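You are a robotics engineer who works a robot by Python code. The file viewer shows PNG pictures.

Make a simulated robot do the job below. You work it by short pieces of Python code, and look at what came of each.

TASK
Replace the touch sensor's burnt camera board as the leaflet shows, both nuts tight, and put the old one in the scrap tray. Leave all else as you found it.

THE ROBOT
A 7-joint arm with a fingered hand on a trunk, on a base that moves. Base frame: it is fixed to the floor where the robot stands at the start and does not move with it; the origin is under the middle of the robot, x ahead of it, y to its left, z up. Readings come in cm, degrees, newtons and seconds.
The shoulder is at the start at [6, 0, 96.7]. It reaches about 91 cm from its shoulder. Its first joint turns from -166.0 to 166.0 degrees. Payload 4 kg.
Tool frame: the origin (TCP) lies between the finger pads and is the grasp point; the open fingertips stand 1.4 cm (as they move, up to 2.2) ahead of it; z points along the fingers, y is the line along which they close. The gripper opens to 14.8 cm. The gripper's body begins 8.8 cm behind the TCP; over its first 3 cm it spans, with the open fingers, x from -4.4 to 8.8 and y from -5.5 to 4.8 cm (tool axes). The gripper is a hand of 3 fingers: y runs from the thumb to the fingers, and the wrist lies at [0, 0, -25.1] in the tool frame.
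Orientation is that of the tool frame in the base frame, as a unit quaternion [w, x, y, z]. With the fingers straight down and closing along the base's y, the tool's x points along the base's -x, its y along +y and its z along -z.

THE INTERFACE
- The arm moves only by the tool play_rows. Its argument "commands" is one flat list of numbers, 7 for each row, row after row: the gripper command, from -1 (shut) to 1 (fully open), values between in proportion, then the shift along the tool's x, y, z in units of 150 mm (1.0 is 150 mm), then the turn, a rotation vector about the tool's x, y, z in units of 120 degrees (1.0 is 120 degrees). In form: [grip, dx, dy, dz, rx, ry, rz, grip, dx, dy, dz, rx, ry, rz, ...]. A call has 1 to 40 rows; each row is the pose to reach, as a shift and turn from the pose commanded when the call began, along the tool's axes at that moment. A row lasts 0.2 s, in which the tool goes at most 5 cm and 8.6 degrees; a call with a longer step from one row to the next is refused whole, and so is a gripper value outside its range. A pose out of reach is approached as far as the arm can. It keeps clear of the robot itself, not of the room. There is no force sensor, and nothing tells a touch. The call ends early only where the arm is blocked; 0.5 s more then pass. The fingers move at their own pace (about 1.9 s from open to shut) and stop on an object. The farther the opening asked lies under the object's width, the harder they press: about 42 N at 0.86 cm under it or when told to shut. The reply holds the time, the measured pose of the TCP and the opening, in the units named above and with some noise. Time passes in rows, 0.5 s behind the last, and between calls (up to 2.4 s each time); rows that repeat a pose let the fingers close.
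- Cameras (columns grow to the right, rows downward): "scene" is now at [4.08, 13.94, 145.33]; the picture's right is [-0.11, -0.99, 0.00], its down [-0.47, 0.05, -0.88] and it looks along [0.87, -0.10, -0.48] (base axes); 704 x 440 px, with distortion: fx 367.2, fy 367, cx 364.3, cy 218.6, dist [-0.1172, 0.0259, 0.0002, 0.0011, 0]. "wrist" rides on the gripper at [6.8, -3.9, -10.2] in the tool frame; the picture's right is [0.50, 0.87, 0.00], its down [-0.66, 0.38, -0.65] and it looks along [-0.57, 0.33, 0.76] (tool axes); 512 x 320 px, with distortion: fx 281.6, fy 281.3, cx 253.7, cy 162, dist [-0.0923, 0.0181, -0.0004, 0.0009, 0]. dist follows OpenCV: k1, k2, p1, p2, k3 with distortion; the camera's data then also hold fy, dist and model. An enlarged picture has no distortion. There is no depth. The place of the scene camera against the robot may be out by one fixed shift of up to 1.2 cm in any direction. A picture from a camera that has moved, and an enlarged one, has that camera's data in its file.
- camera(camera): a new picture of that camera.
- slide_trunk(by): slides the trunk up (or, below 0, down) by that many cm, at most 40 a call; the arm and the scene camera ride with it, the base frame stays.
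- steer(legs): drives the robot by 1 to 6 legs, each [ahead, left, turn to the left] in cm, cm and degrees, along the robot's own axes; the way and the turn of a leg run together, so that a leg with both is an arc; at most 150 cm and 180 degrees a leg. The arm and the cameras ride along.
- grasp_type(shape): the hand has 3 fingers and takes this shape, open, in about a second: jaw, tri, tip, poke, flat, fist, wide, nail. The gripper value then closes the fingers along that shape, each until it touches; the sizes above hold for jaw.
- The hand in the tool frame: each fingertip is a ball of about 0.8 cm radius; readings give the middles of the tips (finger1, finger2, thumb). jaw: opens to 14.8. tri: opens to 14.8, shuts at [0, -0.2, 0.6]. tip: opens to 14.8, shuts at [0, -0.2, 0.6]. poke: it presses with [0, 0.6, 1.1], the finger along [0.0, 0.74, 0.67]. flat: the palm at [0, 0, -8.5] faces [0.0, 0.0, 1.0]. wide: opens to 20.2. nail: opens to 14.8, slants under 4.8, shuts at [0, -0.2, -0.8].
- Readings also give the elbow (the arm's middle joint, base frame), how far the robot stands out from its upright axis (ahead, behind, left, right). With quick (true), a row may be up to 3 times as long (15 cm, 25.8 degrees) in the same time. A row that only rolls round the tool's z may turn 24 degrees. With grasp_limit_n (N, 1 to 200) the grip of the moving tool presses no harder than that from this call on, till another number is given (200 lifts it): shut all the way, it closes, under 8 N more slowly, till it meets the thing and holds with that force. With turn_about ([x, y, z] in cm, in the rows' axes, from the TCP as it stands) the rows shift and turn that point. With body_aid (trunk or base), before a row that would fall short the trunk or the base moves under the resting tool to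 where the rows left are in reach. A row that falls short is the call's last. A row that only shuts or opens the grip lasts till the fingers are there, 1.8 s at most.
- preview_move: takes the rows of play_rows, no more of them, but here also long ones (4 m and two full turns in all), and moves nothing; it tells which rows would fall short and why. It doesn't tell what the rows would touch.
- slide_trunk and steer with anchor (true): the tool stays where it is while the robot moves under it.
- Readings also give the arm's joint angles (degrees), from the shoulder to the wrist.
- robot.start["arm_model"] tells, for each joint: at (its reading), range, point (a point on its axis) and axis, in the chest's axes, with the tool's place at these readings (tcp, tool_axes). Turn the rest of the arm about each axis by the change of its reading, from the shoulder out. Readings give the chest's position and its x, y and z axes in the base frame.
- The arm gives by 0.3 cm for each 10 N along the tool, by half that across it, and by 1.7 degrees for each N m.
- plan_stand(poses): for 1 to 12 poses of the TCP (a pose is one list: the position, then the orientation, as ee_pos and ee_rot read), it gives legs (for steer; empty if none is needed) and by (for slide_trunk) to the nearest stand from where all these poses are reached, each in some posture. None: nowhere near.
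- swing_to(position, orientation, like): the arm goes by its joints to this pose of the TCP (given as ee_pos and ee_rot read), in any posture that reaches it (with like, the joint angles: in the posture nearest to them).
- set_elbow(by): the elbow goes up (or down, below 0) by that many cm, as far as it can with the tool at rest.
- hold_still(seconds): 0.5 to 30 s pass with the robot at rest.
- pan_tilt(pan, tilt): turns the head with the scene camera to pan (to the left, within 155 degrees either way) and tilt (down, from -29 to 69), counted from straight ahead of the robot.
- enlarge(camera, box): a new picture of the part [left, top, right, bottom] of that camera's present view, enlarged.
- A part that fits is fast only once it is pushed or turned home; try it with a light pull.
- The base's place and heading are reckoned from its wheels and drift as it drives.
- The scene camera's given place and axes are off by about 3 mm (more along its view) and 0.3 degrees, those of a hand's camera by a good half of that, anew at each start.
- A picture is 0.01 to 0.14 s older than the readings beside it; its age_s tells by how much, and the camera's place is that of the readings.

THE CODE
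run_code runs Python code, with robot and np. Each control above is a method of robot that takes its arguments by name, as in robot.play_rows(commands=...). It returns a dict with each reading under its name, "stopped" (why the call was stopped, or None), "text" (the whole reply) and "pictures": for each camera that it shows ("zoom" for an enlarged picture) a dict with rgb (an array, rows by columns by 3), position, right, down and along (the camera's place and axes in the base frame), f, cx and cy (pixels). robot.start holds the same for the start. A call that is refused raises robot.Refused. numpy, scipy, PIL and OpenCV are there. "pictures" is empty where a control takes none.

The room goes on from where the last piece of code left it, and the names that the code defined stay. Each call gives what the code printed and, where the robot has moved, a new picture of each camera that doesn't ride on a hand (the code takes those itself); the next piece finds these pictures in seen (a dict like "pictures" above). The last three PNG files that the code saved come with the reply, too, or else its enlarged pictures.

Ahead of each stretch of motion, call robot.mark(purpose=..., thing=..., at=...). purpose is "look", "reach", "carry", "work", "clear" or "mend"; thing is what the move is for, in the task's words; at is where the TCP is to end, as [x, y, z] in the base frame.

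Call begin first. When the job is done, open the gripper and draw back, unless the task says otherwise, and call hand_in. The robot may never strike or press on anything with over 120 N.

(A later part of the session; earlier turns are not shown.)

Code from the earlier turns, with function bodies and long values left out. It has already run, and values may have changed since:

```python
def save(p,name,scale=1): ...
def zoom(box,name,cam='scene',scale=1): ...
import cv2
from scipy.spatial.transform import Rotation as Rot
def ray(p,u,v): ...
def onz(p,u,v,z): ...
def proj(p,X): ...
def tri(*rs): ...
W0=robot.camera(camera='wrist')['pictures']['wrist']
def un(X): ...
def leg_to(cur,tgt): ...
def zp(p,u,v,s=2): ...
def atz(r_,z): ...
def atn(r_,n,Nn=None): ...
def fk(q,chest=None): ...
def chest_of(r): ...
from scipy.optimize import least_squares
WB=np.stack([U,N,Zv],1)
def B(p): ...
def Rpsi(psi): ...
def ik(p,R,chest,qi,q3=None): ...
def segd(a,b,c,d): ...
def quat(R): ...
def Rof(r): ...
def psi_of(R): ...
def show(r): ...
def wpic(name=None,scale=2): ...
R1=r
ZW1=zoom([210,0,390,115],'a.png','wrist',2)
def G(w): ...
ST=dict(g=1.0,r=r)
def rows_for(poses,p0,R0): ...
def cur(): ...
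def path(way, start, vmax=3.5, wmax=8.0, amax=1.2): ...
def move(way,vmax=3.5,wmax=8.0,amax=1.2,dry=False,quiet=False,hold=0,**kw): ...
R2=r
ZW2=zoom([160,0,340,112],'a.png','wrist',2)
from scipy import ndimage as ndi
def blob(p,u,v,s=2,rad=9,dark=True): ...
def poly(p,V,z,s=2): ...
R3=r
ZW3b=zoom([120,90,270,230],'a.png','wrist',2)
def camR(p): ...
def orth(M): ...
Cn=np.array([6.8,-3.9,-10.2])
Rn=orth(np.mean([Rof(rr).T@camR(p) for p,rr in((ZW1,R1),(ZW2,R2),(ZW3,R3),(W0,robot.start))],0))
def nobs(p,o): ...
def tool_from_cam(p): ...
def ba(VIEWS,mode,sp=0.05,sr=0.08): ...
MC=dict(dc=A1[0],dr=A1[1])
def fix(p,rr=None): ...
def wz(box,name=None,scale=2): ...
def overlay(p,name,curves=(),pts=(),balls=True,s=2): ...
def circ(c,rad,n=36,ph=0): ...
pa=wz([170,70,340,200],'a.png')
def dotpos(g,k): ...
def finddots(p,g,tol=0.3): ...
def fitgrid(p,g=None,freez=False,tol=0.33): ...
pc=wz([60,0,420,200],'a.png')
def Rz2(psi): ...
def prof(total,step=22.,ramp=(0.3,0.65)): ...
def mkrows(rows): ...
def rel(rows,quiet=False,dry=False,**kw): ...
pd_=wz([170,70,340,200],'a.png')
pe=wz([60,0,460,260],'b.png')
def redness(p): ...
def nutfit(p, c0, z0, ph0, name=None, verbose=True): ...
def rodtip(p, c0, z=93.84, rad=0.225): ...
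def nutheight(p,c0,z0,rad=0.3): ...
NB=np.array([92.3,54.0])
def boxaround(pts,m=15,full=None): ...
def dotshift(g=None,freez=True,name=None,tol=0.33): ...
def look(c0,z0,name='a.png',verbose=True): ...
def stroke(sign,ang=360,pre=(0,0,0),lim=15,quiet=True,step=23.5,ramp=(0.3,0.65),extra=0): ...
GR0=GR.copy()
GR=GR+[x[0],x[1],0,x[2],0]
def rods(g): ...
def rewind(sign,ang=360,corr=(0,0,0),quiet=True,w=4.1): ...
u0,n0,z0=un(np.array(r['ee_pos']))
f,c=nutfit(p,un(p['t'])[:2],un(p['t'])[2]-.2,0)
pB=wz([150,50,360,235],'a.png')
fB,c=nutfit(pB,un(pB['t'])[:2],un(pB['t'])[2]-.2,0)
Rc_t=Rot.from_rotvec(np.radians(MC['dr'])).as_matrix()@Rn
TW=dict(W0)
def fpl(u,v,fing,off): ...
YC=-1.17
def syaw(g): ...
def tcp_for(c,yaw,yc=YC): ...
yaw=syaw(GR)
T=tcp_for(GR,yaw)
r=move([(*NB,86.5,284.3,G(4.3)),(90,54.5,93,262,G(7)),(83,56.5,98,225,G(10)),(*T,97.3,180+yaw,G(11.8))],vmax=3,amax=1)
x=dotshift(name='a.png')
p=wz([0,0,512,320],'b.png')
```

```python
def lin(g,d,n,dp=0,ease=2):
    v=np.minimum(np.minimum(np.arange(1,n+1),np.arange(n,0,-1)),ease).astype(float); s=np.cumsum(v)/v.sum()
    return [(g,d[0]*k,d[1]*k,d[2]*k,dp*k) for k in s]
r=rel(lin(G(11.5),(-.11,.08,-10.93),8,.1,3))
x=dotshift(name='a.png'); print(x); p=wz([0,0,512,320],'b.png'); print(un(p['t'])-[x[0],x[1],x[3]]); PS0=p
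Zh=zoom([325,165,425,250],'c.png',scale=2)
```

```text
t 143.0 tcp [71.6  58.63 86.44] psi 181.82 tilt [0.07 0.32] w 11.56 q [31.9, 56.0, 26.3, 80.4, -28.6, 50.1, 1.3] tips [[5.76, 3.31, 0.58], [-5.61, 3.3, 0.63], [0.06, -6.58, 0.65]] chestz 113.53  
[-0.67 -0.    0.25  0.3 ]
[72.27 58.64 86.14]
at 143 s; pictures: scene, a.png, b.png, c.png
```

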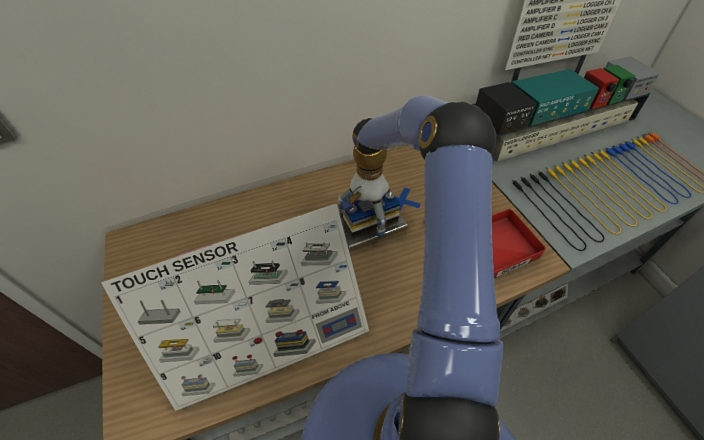

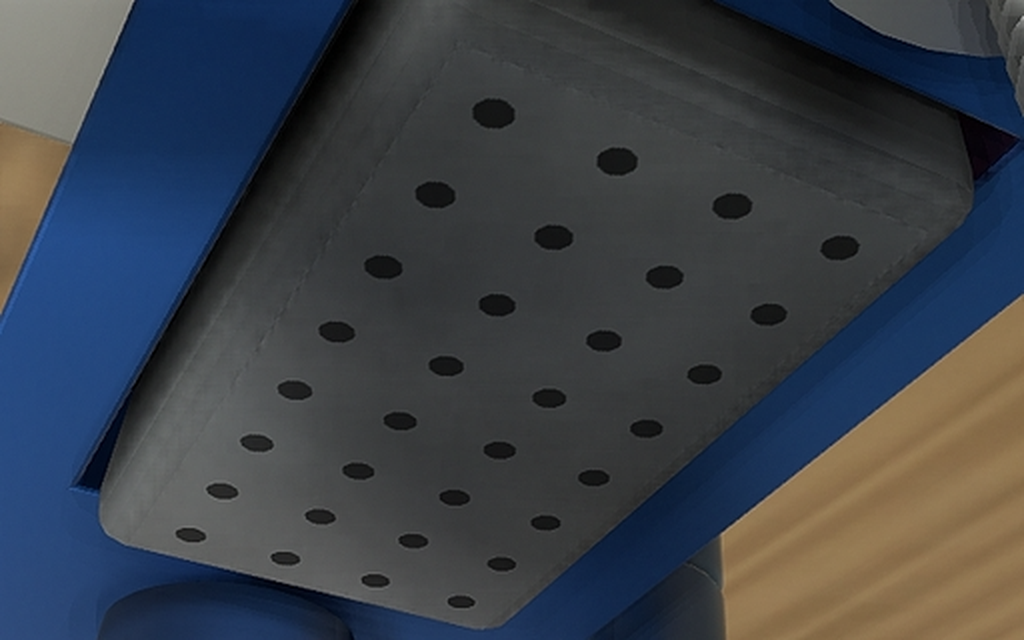

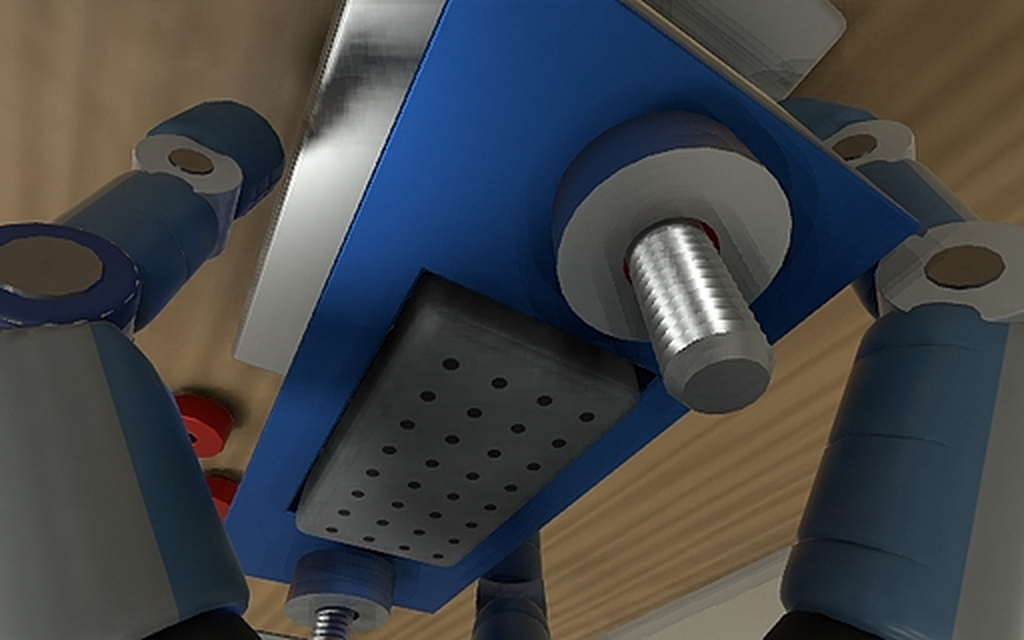

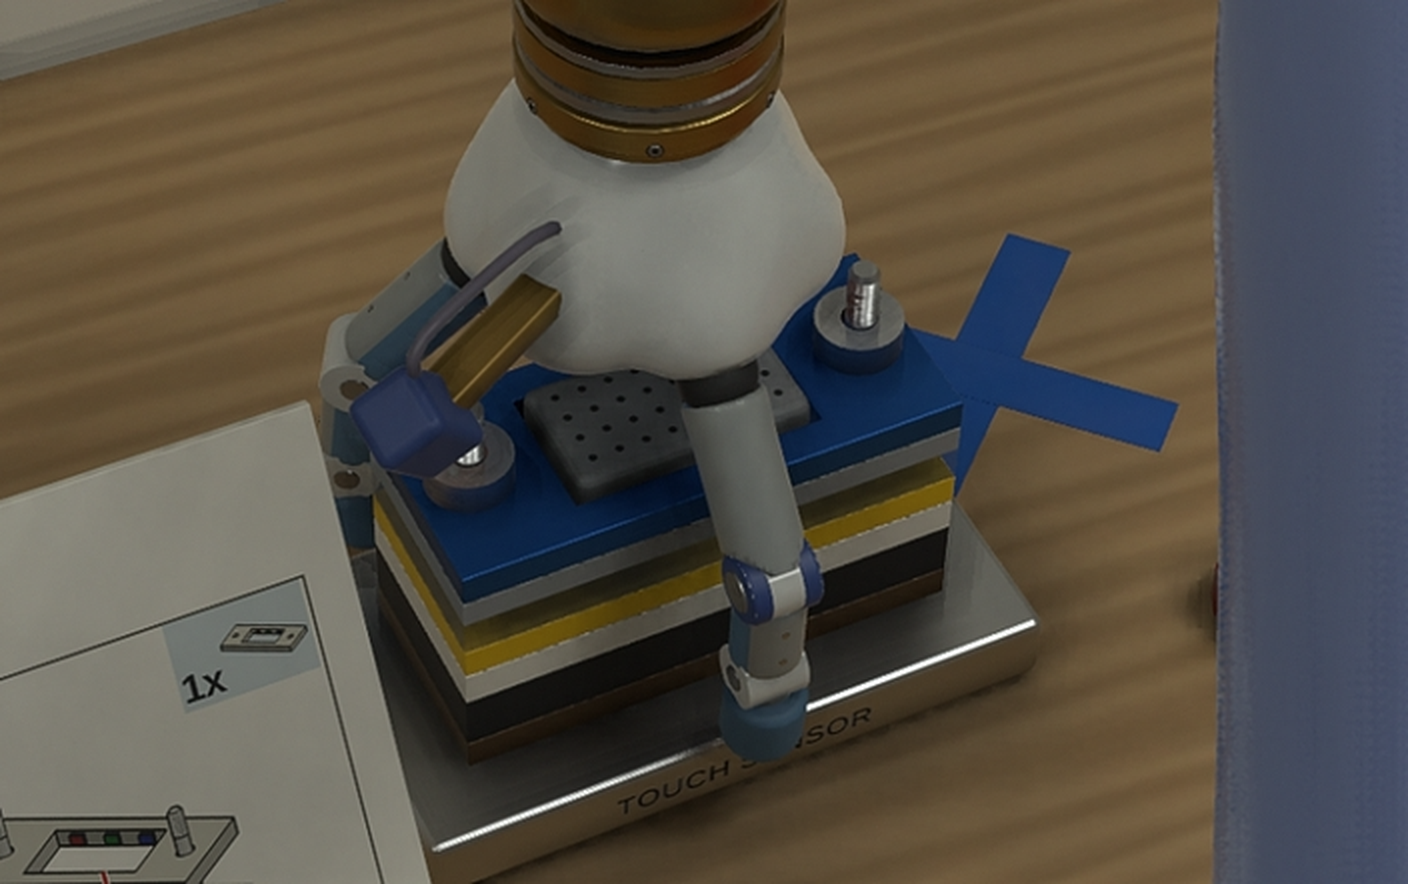

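```python
def rectify(p,c,z,hw,hh,s=40,yaw=0):
    xs=(np.arange(int(2*hw*s))+.5)/s-hw; ys=hh-(np.arange(int(2*hh*s))+.5)/s
    X,Y=np.meshgrid(xs,ys); ca,sa=np.cos(np.radians(yaw)),np.sin(np.radians(yaw))
    Q=np.stack([c[0]+ca*X-sa*Y,c[1]+sa*X+ca*Y,z+0*X],-1)
    uv=proj(p,Q.reshape(-1,3)@WB.T).reshape(*X.shape,2).astype(np.float32)
    im=cv2.remap(p['rgb'],uv[...,0],uv[...,1],cv2.INTER_CUBIC,borderValue=(255,0,255))
    def back(x,y):
        a_,b_=(x+.5)/s-hw,hh-(y+.5)/s; return np.array([c[0]+ca*a_-sa*b_,c[1]+sa*a_+ca*b_,z])
    return im,back
def finddots(p,g,tol=0.33):
    S=40; rgb,back=rectify(p,g,g[2],3.4,2.0,S,g[3]); im=rgb.astype(float)[...,1]
    bad=ndi.binary_dilation((rgb[...,0]>250)&(rgb[...,1]<5),iterations=9)
    s=0.095*S/np.sqrt(2); L=ndi.gaussian_laplace(np.log(im+8),s)*s*s
    ys,xs=np.nonzero((L==ndi.maximum_filter(L,13))&(L>0.15)&~bad); out={}
    yy,xx=np.mgrid[:im.shape[0],:im.shape[1]]; ks=[(i,j) for i in range(8) for j in range(4)]
    for x,y in zip(xs,ys):
        th=np.linspace(0,2*np.pi,16,endpoint=False); ring=ndi.map_coordinates(im,[y+0.2*S*np.sin(th),x+0.2*S*np.cos(th)],order=1)
        if ring.std()/(ring.mean()+1e-6)>0.12 or im[y,x]>0.7*ring.mean(): continue
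        w=np.clip((ring.mean()-im)/(ring.mean()-im[y,x])*1.6-0.3,0,1)*((xx-x)**2+(yy-y)**2<(0.17*S)**2)
        X=back((w*xx).sum()/w.sum(),(w*yy).sum()/w.sum()); d=[np.linalg.norm(dotpos(g,k)-X) for k in ks]
        if min(d)<tol: out[ks[int(np.argmin(d))]]=tuple(proj(p,B(X))[0])
    return out
def gelpose(g,name=None):
    # full 6-dof pose of the gel plate; returned in work frame and in tool frame
    b=boxaround([dotpos(g,k) for k in[(0,0),(0,3),(7,0),(7,3)]]); p=wz(b,name); o=finddots(p,g)
    loc=np.array([[(3.5-k[0])*g[4],(k[1]-1.5)*g[4],0] for k in o]); ob=np.array(list(o.values()))
    def Rm(x): return Rot.from_euler('xyz',x[3:],degrees=True).as_matrix()
    s=least_squares(lambda x:(proj(p,(loc@Rm(x).T+x[:3])@WB.T)-ob).ravel(),np.r_[g[:3],0,0,g[3]],loss='soft_l1',f_scale=.3)
    x=s.x; ct=p['R'].T@(B(x[:3])-p['t']); Rt=(np.diag([-1,1,-1.])@p['R'].T@WB@Rm(x)); et=Rot.from_matrix(Rt).as_euler('xyz',degrees=True)
    print('gel n=%d rms %.2f'%(len(o),np.sqrt((s.fun**2).mean())),'work',x,'| in tool',ct,'ang',et); return x,ct,et
gp0=gelpose(GR); print(dotshift())
```

```text
gel n=14 rms 10.04 work [71.07 57.4  92.04  0.33  0.    2.12] | in tool [ 0.57 -1.2  -5.6 ] ang [0.16 0.03 0.3 ]
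[-0.67 -0.    0.26  0.3 ]
at 143 s; pictures: 183_zoom.png, 185_zoom.png
```

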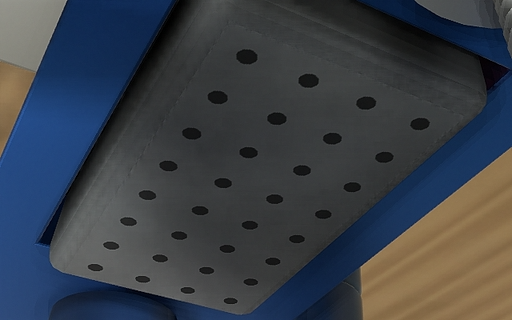

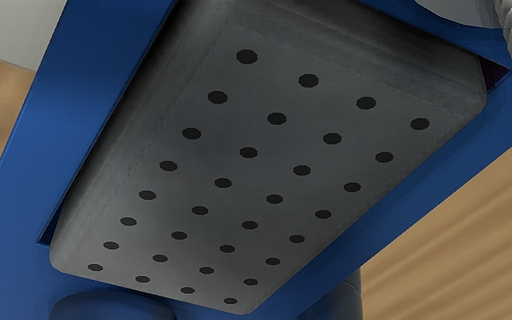

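```python
KS=[(i,j) for i in range(8) for j in range(4)]
def detect(p,g):
    S=40; rgb,back=rectify(p,g,g[2],3.9,2.5,S,g[3]); im=rgb.astype(float)[...,1]
    bad=ndi.binary_dilation((rgb[...,0]>250)&(rgb[...,1]<5),iterations=9)
    s=0.095*S/np.sqrt(2); L=ndi.gaussian_laplace(np.log(im+8),s)*s*s
    ys,xs=np.nonzero((L==ndi.maximum_filter(L,13))&(L>0.15)&~bad); out=[]
    yy,xx=np.mgrid[:im.shape[0],:im.shape[1]]
    for x,y in zip(xs,ys):
        th=np.linspace(0,2*np.pi,16,endpoint=False); ring=ndi.map_coordinates(im,[y+0.2*S*np.sin(th),x+0.2*S*np.cos(th)],order=1)
        if ring.std()/(ring.mean()+1e-6)>0.12 or im[y,x]>0.7*ring.mean(): continue
        w=np.clip((ring.mean()-im)/(ring.mean()-im[y,x])*1.6-0.3,0,1)*((xx-x)**2+(yy-y)**2<(0.17*S)**2)
        out.append(proj(p,B(back((w*xx).sum()/w.sum(),(w*yy).sum()/w.sum())))[0])
    return out
def finddots(p,g,tol=None):
    C=detect(p,g)
    if len(C)<3: return {}
    rs=[ray(p,*c) for c in C]; best=None; M=np.array([dotpos(g,k)[:2] for k in KS])
    for dz in np.arange(-.6,.61,.1):
        X=np.array([un(atz(r_,g[2]+dz))[:2] for r_ in rs]); i0=np.argmin(np.linalg.norm(X-X.mean(0),axis=1))
        for m in M:
            sh=X[i0]-m
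            if np.linalg.norm(sh)>1.0: continue
            D=np.linalg.norm(X[:,None]-sh-M[None],axis=2); d=D.min(1); sc=np.exp(-(d/.15)**2).sum()-1.0*np.linalg.norm(np.r_[sh,dz])
            if best is None or sc>best[0]: best=(sc,{KS[D[i].argmin()]:tuple(C[i]) for i in range(len(C)) if d[i]<.25})
    return best[1]
gp0=gelpose(GR)
def camtcp(p0): t,R=tool_from_cam(p0); return un(t)
raw=robot.enlarge(camera='wrist',box=[130,120,340,300])['pictures']['zoom']; print('cam-based tcp',camtcp(raw)-[.17,.12,-.06],'ee',un(np.array(r['ee_pos'])))
print(robot.preview_move(commands=[ST['g'],0,0,0,0,0,0])['text'])
```

```text
gel n=32 rms 0.05 work [71.71 57.41 92.07  0.03 -0.01  1.74] | in tool [-0.07 -1.21 -5.63] ang [-0.13  0.02 -0.07]
cam-based tcp [71.49 58.6  86.31] ee [71.6  58.63 86.44]
every row is in reach
fingertips at the last pose, as now bent (base frame): [[85.0, -30.6, 85.8], [90.4, -40.5, 85.7], [79.1, -40.4, 85.7]]
at 143 s; pictures: scene, 187_zoom.png, 188_zoom.png
```

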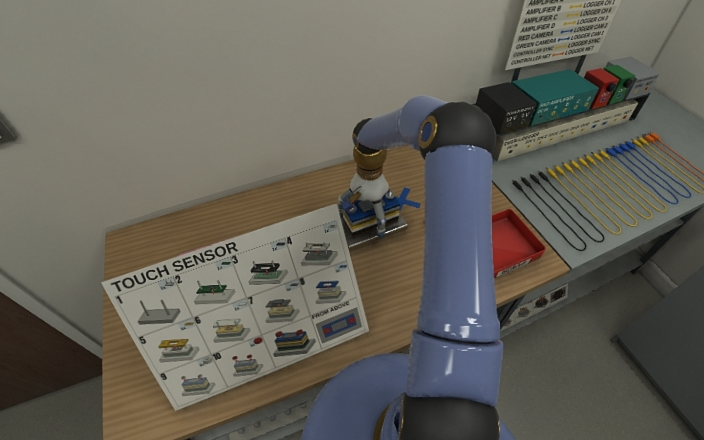

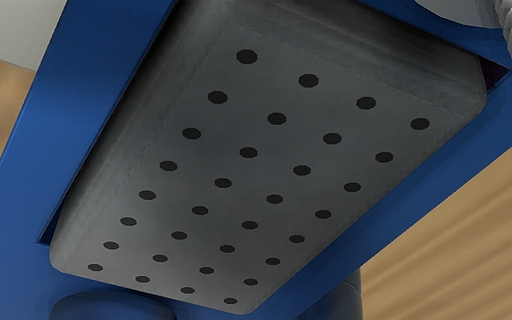

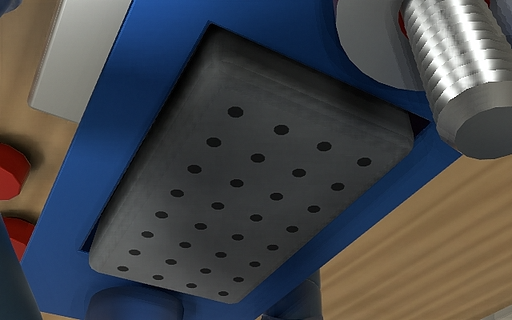

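```python
import io,contextlib
def ba2(VIEWS,sp=0.06,sr=0.1,pitch=0.70):
    def f(x):
        dc,dr,g=x[:3],x[3:6],np.r_[x[6:10],pitch]; E=x[10:].reshape(-1,6); res=[dc/[0.2,0.2,0.01],dr/0.25]
        for (t,R,o),e in zip(VIEWS,E):
            t=t+e[:3]; R=Rot.from_rotvec(np.radians(e[3:])).as_matrix()@R
            c=t+R@(Cn+dc); Rc=R@Rot.from_rotvec(np.radians(dr)).as_matrix()@Rn
            res+=[e[:3]/sp,e[3:]/sr]
            Y=(np.array([B(dotpos(g,k)) for k in o])-c)@Rc; res.append((Y[:,:2]/Y[:,2:]-np.array(list(o.values()))).ravel()/0.0003)
        return np.concatenate(res)
    s=least_squares(f,np.r_[np.zeros(6),GR0[:4],np.zeros(6*len(VIEWS))],loss='soft_l1',f_scale=2.5); sd=np.sqrt(np.diag(np.linalg.inv(s.jac.T@s.jac)))
    print('cost',round(s.cost,1),s.x[:10].round(3).tolist(),sd[:10]); print(s.x[10:].reshape(-1,6)); return s.x
VV=[(p['t'],p['R'],nobs(p,finddots(p,GR0))) for p in (fix(ZW1,R1),fix(ZW2,R2),fix(ZW3b,R3),pa,pc,pd_,pe)]
print([len(v[2]) for v in VV])
for pt in (0.709,0.70): xb=ba2(VV,pitch=pt)
```

```text
[26, 19, 32, 22, 26, 8, 17]
cost 7.4 [-0.027, -0.095, -0.0, -0.168, 0.039, -0.019, 71.696, 57.659, 91.737, -0.391] [0.04 0.04 0.01 0.07 0.07 0.24 0.03 0.03 0.03 0.25]
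[[-0.02  0.03 -0.    0.02  0.   -0.05]
 [-0.01  0.02 -0.02  0.01  0.    0.02]
 [-0.02  0.    0.02 -0.04 -0.01  0.01]
 [-0.02  0.05 -0.   -0.   -0.03 -0.06]
 [ 0.02 -0.09 -0.01 -0.    0.01  0.01]
 [ 0.03 -0.02  0.    0.02 -0.    0.01]
 [ 0.02 -0.02  0.02  0.05  0.01  0.06]]
cost 9.5 [-0.109, -0.034, -0.0, -0.175, 0.019, -0.02, 71.766, 57.648, 91.928, -0.388] [0.04 0.04 0.01 0.07 0.07 0.24 0.03 0.03 0.03 0.25]
[[-0.    0.03 -0.08  0.01  0.   -0.06]
 [-0.01  0.03 -0.07  0.01  0.    0.02]
 [-0.02  0.01  0.02 -0.05 -0.02  0.01]
 [-0.02  0.05  0.03  0.   -0.03 -0.06]
 [ 0.01 -0.08  0.02  0.01  0.01  0.01]
 [ 0.02 -0.02  0.02  0.03  0.    0.02]
 [ 0.02 -0.02  0.04  0.06  0.02  0.06]]
at 143 s; pictures: none, as the robot has not moved
```

```python
MC.update(dc=np.array([-0.10,-0.04,0]),dr=np.array([-0.175,0.02,-0.02]))
GR=np.array([71.75,57.40,91.93,1.75,0.70]); NR,NH=1.48,1.15; HS=5.2; ZR=94.0; ZD=82.28
gp0=gelpose(GR)
robot.mark(purpose='reach',thing='plates above the burnt board',at=list(map(float,B([71.7,58.6,86.62]))))
dy=gp0[1][1]-(-1.15); dx=gp0[1][0]; print(dx,dy)
e=Rz2(181.8)@[dx,dy]
r=rel([(G(10.3),e[0],e[1],0.3,0),(-1,e[0],e[1],0.3,0)],grasp_limit_n=15)
gp1=gelpose(GR); p=wz([0,0,512,320],'b.png'); PS1=p
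Zh=zoom([325,165,425,250],'c.png',scale=2)
```

```text
gel n=32 rms 0.08 work [71.72 57.41 92.13  0.1  -0.05  1.76] | in tool [-0.08 -1.21 -5.7 ] ang [-0.07 -0.02 -0.05]
-0.07920768421396944 -0.06466481716186112
t 145.5 tcp [71.59 58.62 86.69] psi 181.82 tilt [0.07 0.32] w 7.53 q [32.1, 55.7, 26.4, 80.5, -28.4, 50.3, 1.2] tips [[3.47, 2.06, 0.58], [-4.01, 2.28, 0.63], [0.04, -4.75, 0.6]] chestz 113.53  
gel n=32 rms 0.05 work [71.65 57.3  92.06  0.12 -0.02  1.96] | in tool [-0.03 -1.29 -5.38] ang [-0.13 -0.01  0.24]
at 145 s; pictures: scene, b.png, c.png
```

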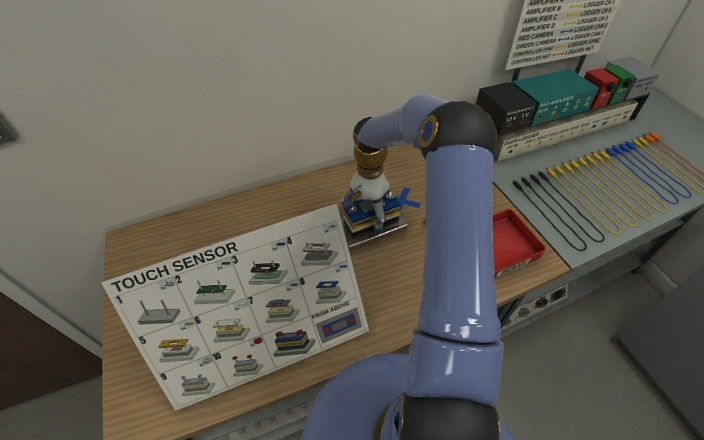

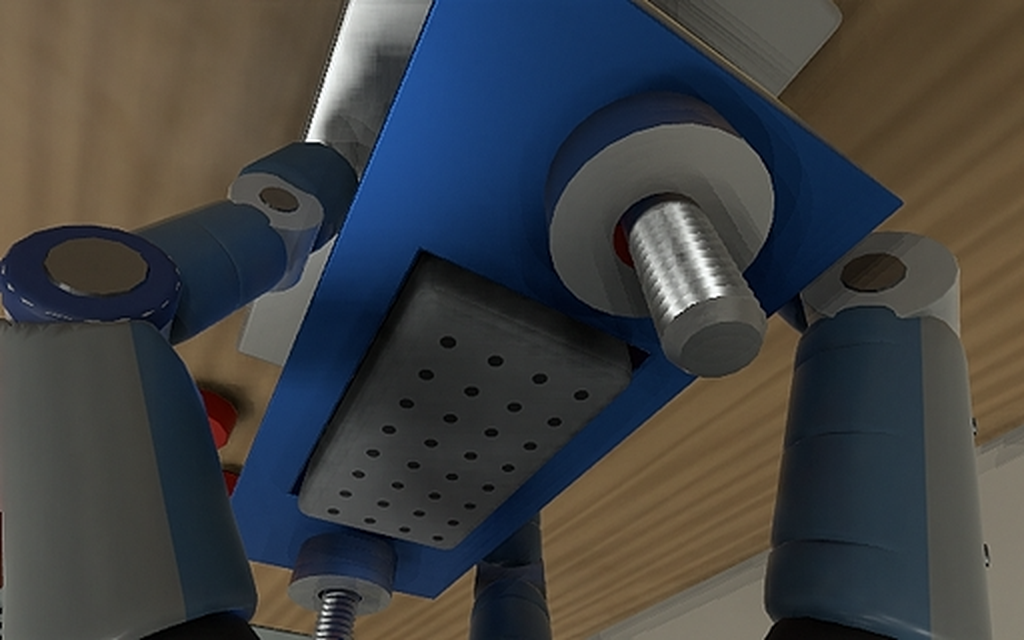

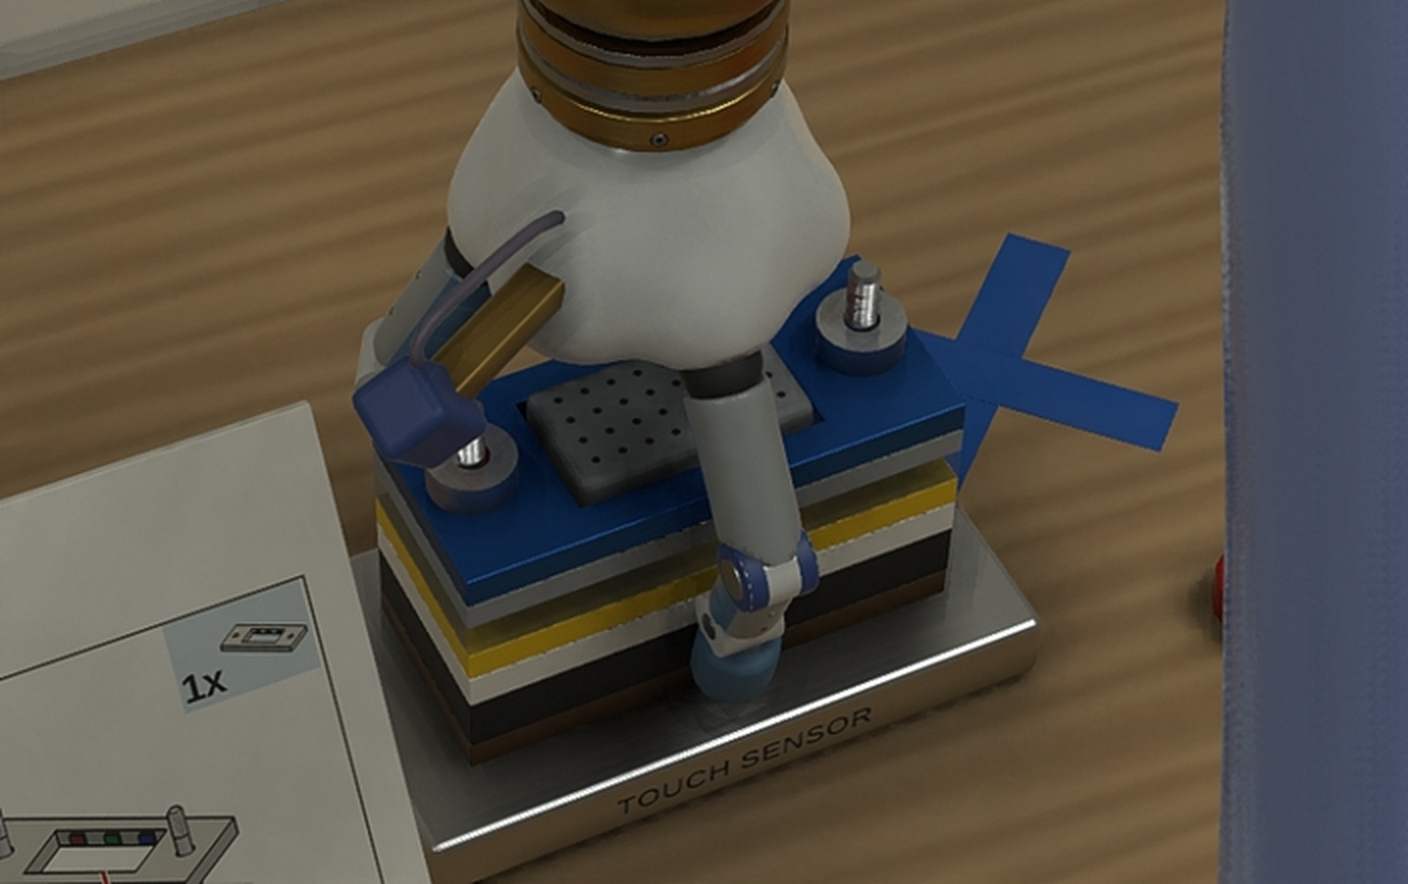

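```python
robot.mark(purpose='carry',thing='plates above the burnt board',at=list(map(float,B([76,40,83.6]))))
r=rel([(-1,0,0,.15,0),(-1,0,0,.45,0),(-1,0,0,.7,0),(-1,0,0,.8,0)])
gp2=gelpose(GR+[0,0,.8,0,0]); p=wz([0,0,512,320],'b.png'); PS2=p
Zh=zoom([325,165,425,250],'c.png',scale=2)
```

```text
t 146.8 tcp [71.68 58.78 87.08] psi 181.82 tilt [0.07 0.32] w 6.5 q [32.2, 55.0, 26.6, 80.5, -28.1, 50.7, 0.9] tips [[2.38, 1.92, 0.53], [-2.75, 1.89, 0.55], [-0.05, -4.69, 0.58]] chestz 113.45  
gel n=31 rms 0.09 work [71.74 57.35 92.38  0.12 -0.2   1.93] | in tool [-0.01 -1.41 -5.3 ] ang [-0.2  -0.2   0.14]
at 147 s; pictures: scene, b.png, c.png
```

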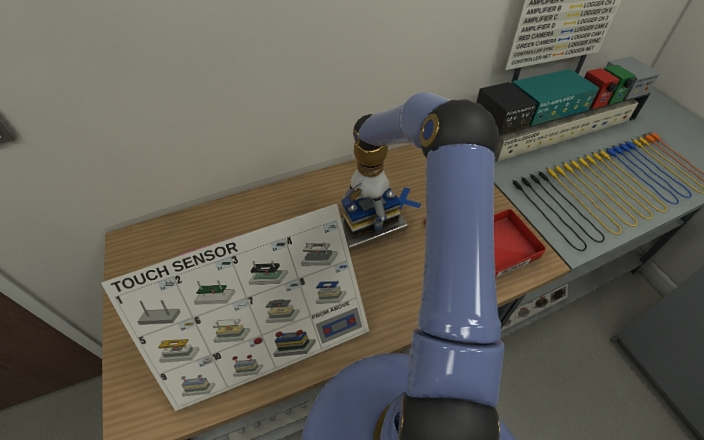

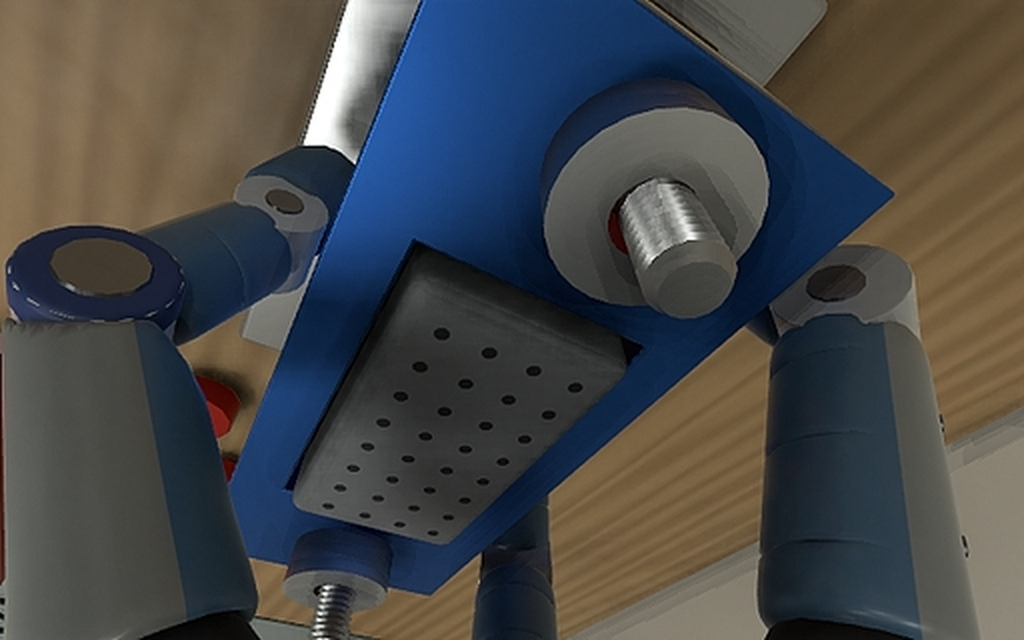

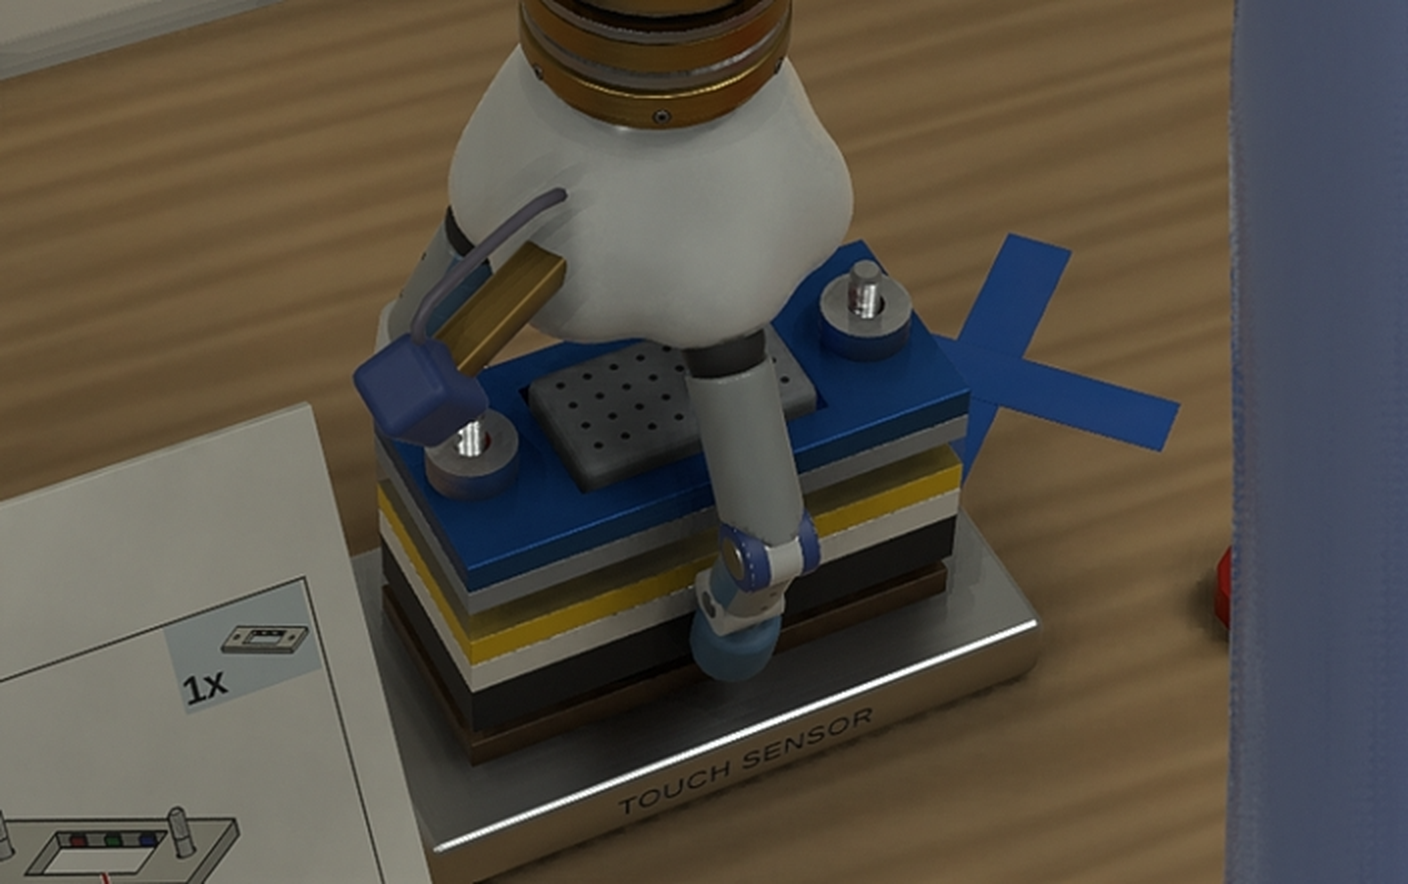

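```python
gp2=gelpose(GR+[0,0,.5,0,0]); p=wz([0,0,512,320]); PS2b=p
print(np.abs(PS2b['rgb'].astype(int)-PS2['rgb']).mean())
def toolcam(p):
    q=dict(p); q.update(position=B([0,0,0])+Cn+MC['dc']); Rc=Rot.from_rotvec(np.radians(MC['dr'])).as_matrix()@Rn
    q.update(right=Rc[:,0],down=Rc[:,1],along=Rc[:,2]); return q
def tz(p,u,v,z,s=2):
    return atz(ray(toolcam(p),(u+.5)/s-.5,(v+.5)/s-.5),z)
def circfit(p,c0,rad,sign=1,chan=None,zfree=True,w=0.02,arc=None):
    # circle (tool frame, axis z) fitted to image edges; returns centre
    q=toolcam(p); im=p['rgb'].astype(float); g=ndi.gaussian_filter(np.log(im.mean(2)+10),0.7)
    th=np.radians(np.linspace(*(arc or (0,360)),48,endpoint=False)); base=np.stack([np.cos(th),np.sin(th),0*th],1)
    def sc(c):
        a=proj(q,c+base*(rad-w)); b=proj(q,c+base*(rad+w)); dd=ndi.map_coordinates(g,a.T[::-1],order=1)-ndi.map_coordinates(g,b.T[::-1],order=1)
        return -np.minimum(np.abs(dd) if sign==0 else sign*dd,.25).mean()
    from scipy.optimize import minimize
    c0=np.array(c0,float); best=None
    for dz in ((-.1,0,.1) if zfree else (0,)):
        o=q['position']; cc=o+(c0-o)*(1+dz/(c0[2]-o[2]))
        cands=[cc+[i*.02,j*.02,0] for i in range(-5,6) for j in range(-5,6)]; cc=min(cands,key=sc)
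        s=minimize((lambda x:sc(x)) if zfree else (lambda x:sc(np.r_[x[:2],c0[2]])),cc,method='Nelder-Mead',options=dict(initial_simplex=cc+np.r_[np.zeros((1,3)),np.eye(3)*.02],xatol=1e-3,fatol=1e-5))
        if best is None or s.fun<best.fun: best=s
    return best.x if zfree else np.r_[best.x[:2],c0[2]]
for P_,g_,tip,wpts in((PS0,-5.70,(724,387),[(556,250),(792,232),(676,148)]),(PS1,-5.38,(718,348),[(549,230),(774,200),(665,124)]),(PS2,-5.30,(693,290),[(545,210),(769,185),(660,108)])):
    print('tip',[tz(P_,*tip,z) for z in (g_-2.07,g_-2.07+.4)],'washer',[tz(P_,u,v,g_-0.7) for u,v in wpts])
print([tz(P_,*c,z) for P_,c,z in((PS0,(235,357),1.9),(PS1,(239,350),2.22),(PS2,(242,339),2.62),(PS2,(242,339),2.8))])
print([tz(P_,*c,z) for P_,c,z in((PS0,(847,22),1.9),(PS1,(842,20),2.22),(PS2,(828,10),2.62),(PS2,(828,10),2.8))])
zz=wz([250,30,420,180],'a.png')
```

```text
gel n=32 rms 0.04 work [71.73 57.35 92.38  0.08 -0.18  1.89] | in tool [-0.01 -1.41 -5.31] ang [-0.24 -0.18  0.1 ]
5.572406005859375
tip [array([ 5.13, -1.26, -7.77]), array([ 4.87, -0.82, -7.37])] washer [array([ 4.8 , -2.35, -6.4 ]), array([ 5.96, -0.7 , -6.4 ]), array([ 6.02, -2.07, -6.4 ])]
tip [array([ 5.21, -1.27, -7.45]), array([ 4.99, -0.88, -7.05])] washer [array([ 4.79, -2.39, -6.08]), array([ 6.04, -0.83, -6.08]), array([ 6.06, -2.12, -6.08])]
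tip [array([ 5.49, -1.75, -7.37]), array([ 5.32, -1.44, -6.97])] washer [array([ 4.91, -2.51, -6.  ]), array([ 6.11, -0.93, -6.  ]), array([ 6.13, -2.2 , -6.  ])]
[array([-8.19, -5.81,  1.9 ]), array([-8.17, -5.81,  2.22]), array([-8.06, -5.89,  2.62]), array([-8.26, -5.91,  2.8 ])]
[array([8.33, 3.27, 1.9 ]), array([8.35, 3.34, 2.22]), array([8.37, 3.15, 2.62]), array([8.4 , 3.25, 2.8 ])]
at 147 s; pictures: a.png
```

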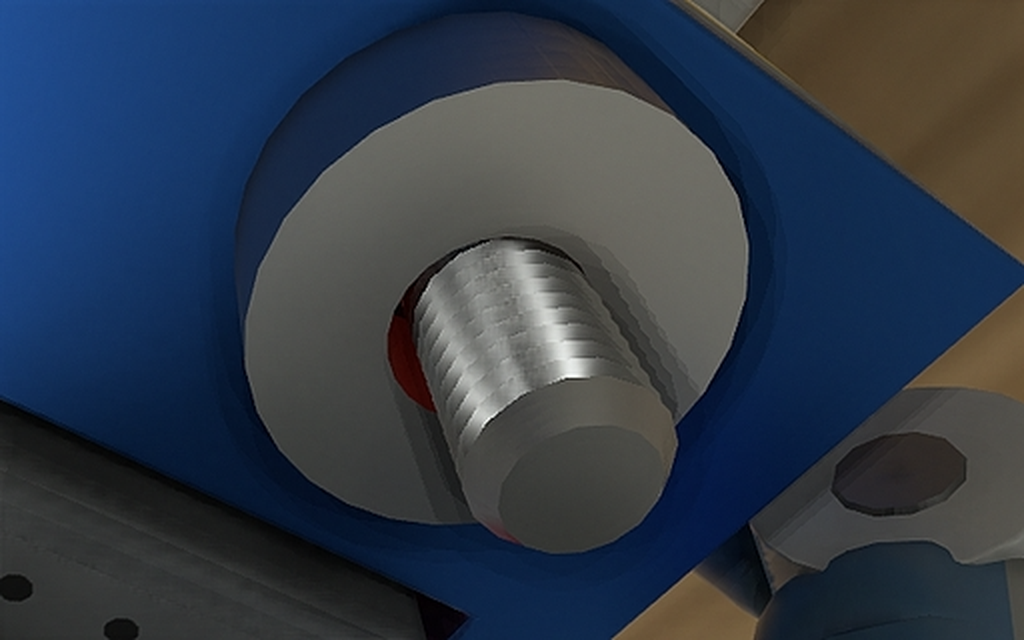

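```python
rows=[(-1,0,.07,.05,0),(-1,0,.12,.25,0)]+[(g,a_,b_+.12,c_+.25,d_) for g,a_,b_,c_,d_ in lin(-1,(0,.015,3.6),6,0,2)]
r=rel(rows)
gp3=gelpose(GR+[0,0,4.5,0,0]); PS3=wz([0,0,512,320],'b.png')
Zh=zoom([325,155,425,245],'c.png',scale=2)
```

```text
t 148.8 tcp [71.72 58.89 90.93] psi 181.66 tilt [0.07 0.32] w 6.61 q [32.8, 51.3, 27.7, 80.0, -26.2, 54.7, -0.2] tips [[2.46, 1.71, 0.53], [-2.8, 1.77, 0.37], [-0.04, -4.78, 0.56]] chestz 113.45  
gel n=32 rms 0.08 work [71.73 57.37 96.21  0.18 -0.5   1.78] | in tool [ 0.04 -1.49 -5.29] ang [-0.13 -0.48  0.12]
at 149 s; pictures: scene, b.png, c.png
```

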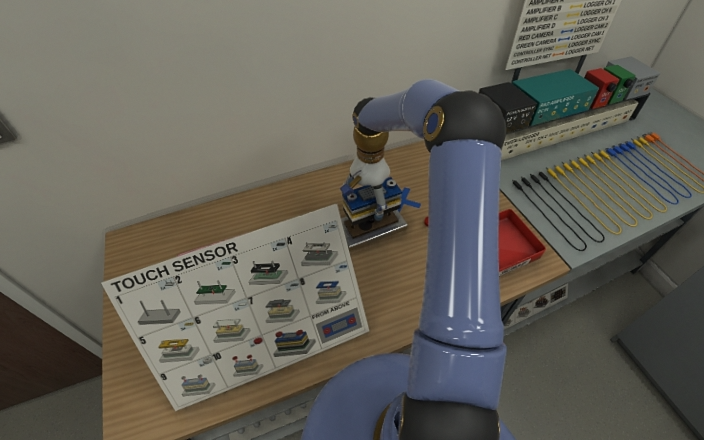

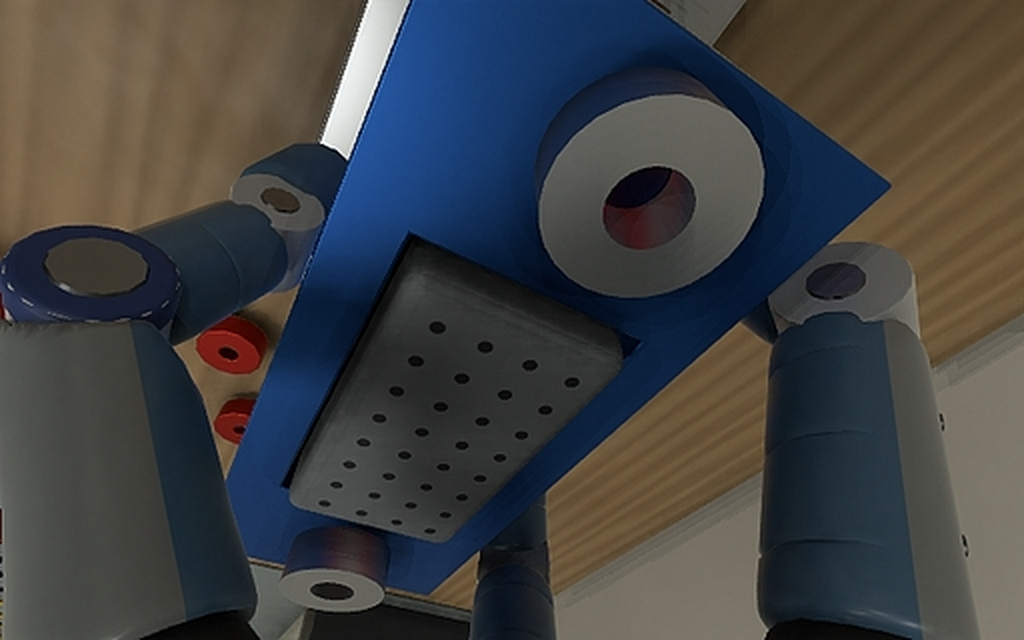

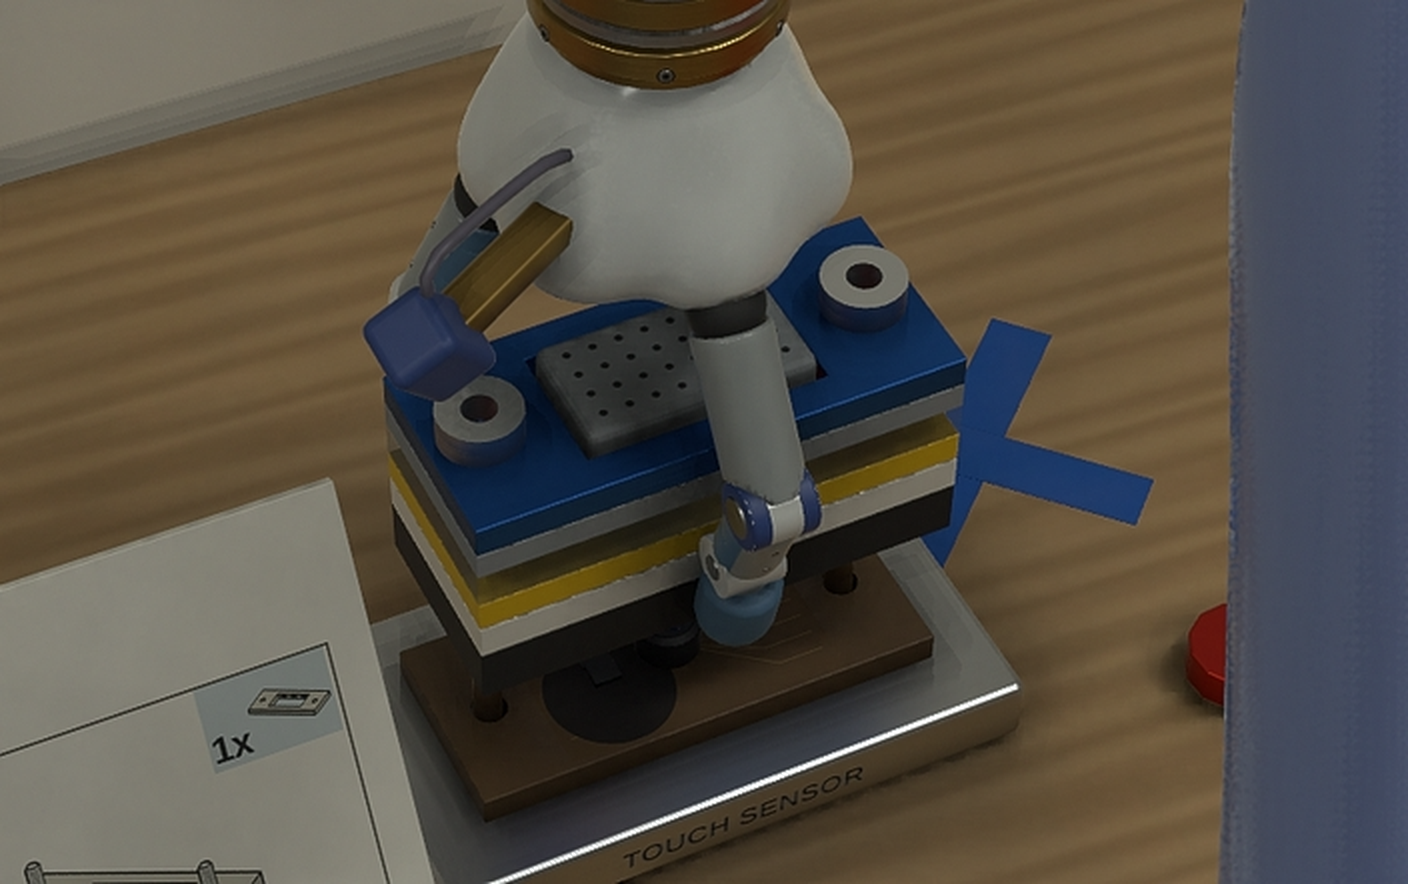

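```python
rows=[(-1,0,.06,.1,0),(-1,0,.09,.5,0)]+[(g,a_,b_+.09,c_+.5,d_) for g,a_,b_,c_,d_ in lin(-1,(0,.02,5.2),7,0,2)]
r=rel(rows)
gp4=gelpose(GR+[0,0,10,0,0]); PS4=wz([0,0,512,320],'b.png')
Zh=zoom([325,145,435,245],'c.png',scale=2)
```

```text
t 151.3 tcp [71.81 58.84 97.19] psi 181.82 tilt [-0.12  0.19] w 6.68 q [34.5, 46.9, 31.1, 77.4, -25.0, 62.5, -1.4] tips [[2.28, 1.7, 0.42], [-2.78, 1.71, 0.4], [-0.04, -4.89, 0.6]] chestz 113.41  
gel n=31 rms 0.04 work [ 71.91  57.21 102.49   0.25   0.07   1.57] | in tool [-0.03 -1.62 -5.3 ] ang [ 0.18 -0.16 -0.21]
at 151 s; pictures: scene, b.png, c.png
```

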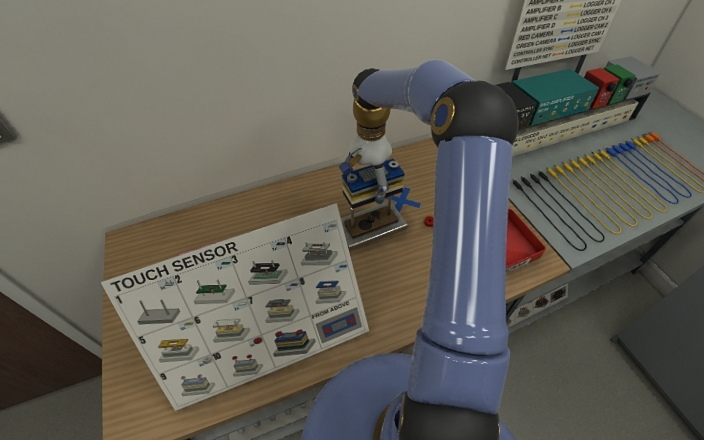

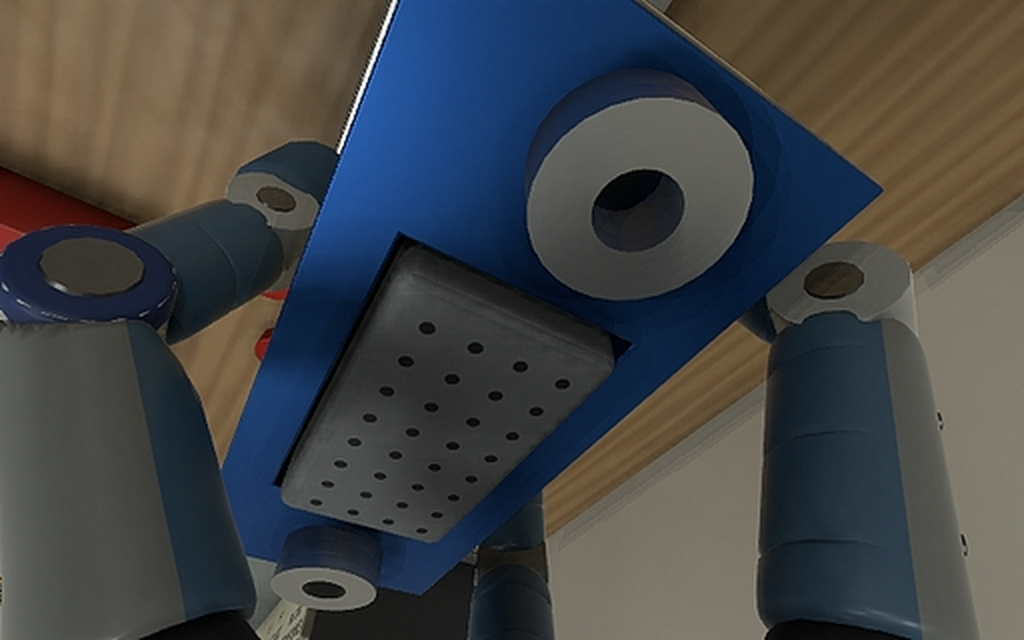

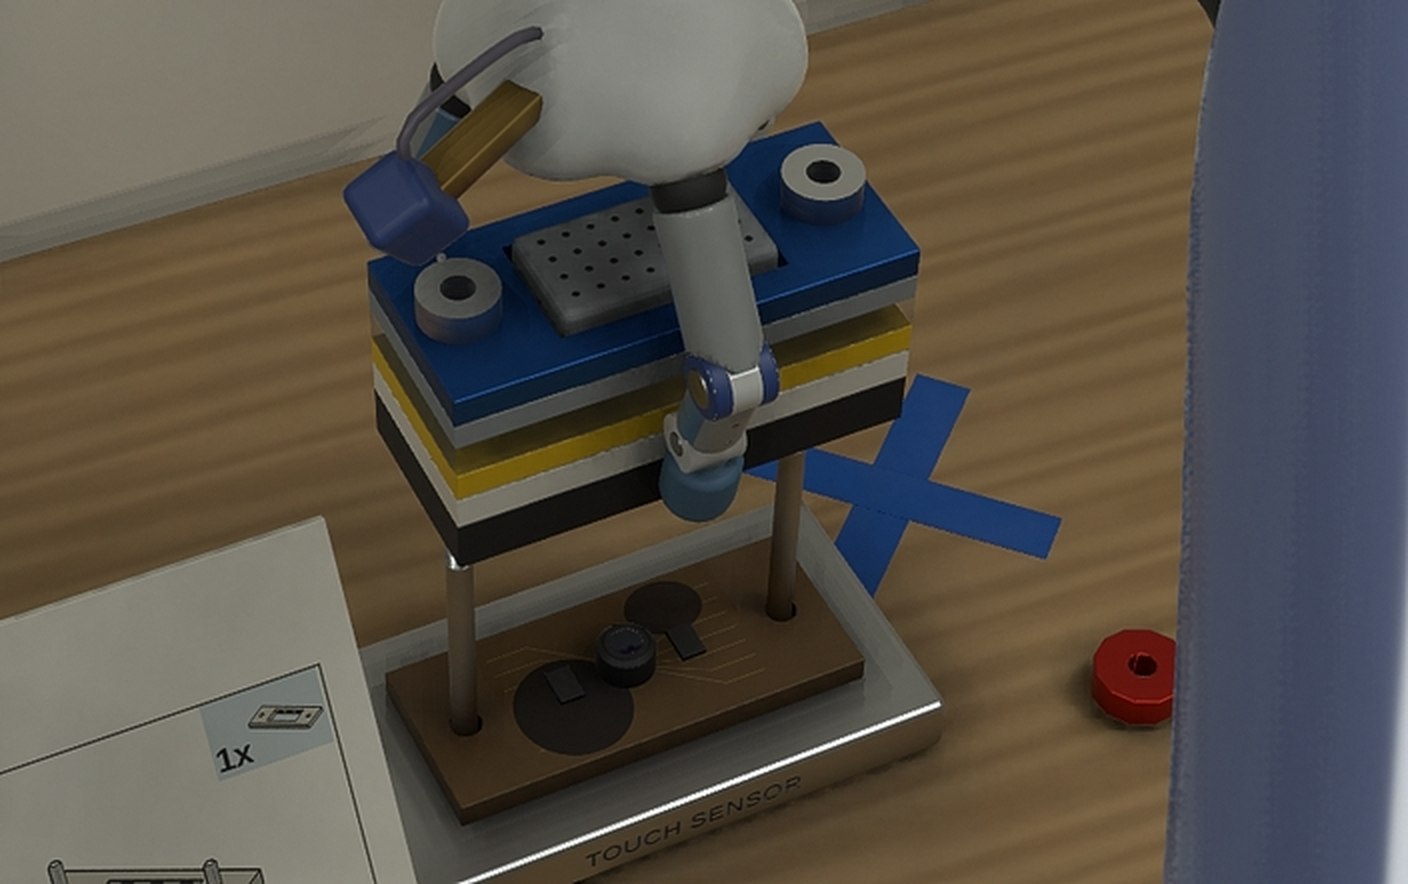

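```python
u0,n0,z0=un(np.array(r['ee_pos'])); ps=ST['psi']; print(ps)
PK=np.array([76.0,40.0])
r=move([(u0+.3,n0-3,97.6,ps),(u0+1.2,n0-8,97.2,ps),(74.3,46,95,ps),(75.4,42.2,91.5,ps),(75.9,40.4,87.8,ps),(*PK,84.8,ps)],vmax=2.3,amax=.7)
gcur=np.array([PK[0]+.05,PK[1]-1.62,84.8+5.3,1.6,.7]); gp5=gelpose(gcur); PS5=wz([0,0,512,320],'b.png')
```

```text
181.91728417120214
t 154.4 tcp [76.01 39.93 84.6 ] psi 181.82 tilt [-0.16  0.04] w 6.62 q [48.0, 39.9, 22.2, 119.4, -32.3, 26.5, -2.5] tips [[2.37, 1.71, 0.51], [-2.91, 1.74, 0.49], [-0.04, -4.89, 0.6]] chestz 113.54  
gel n=32 rms 0.09 work [76.2  38.33 89.85 -0.12  0.62  1.3 ] | in tool [-0.11 -1.61 -5.26] ang [-0.16  0.38 -0.48]
at 154 s; pictures: scene, b.png
```

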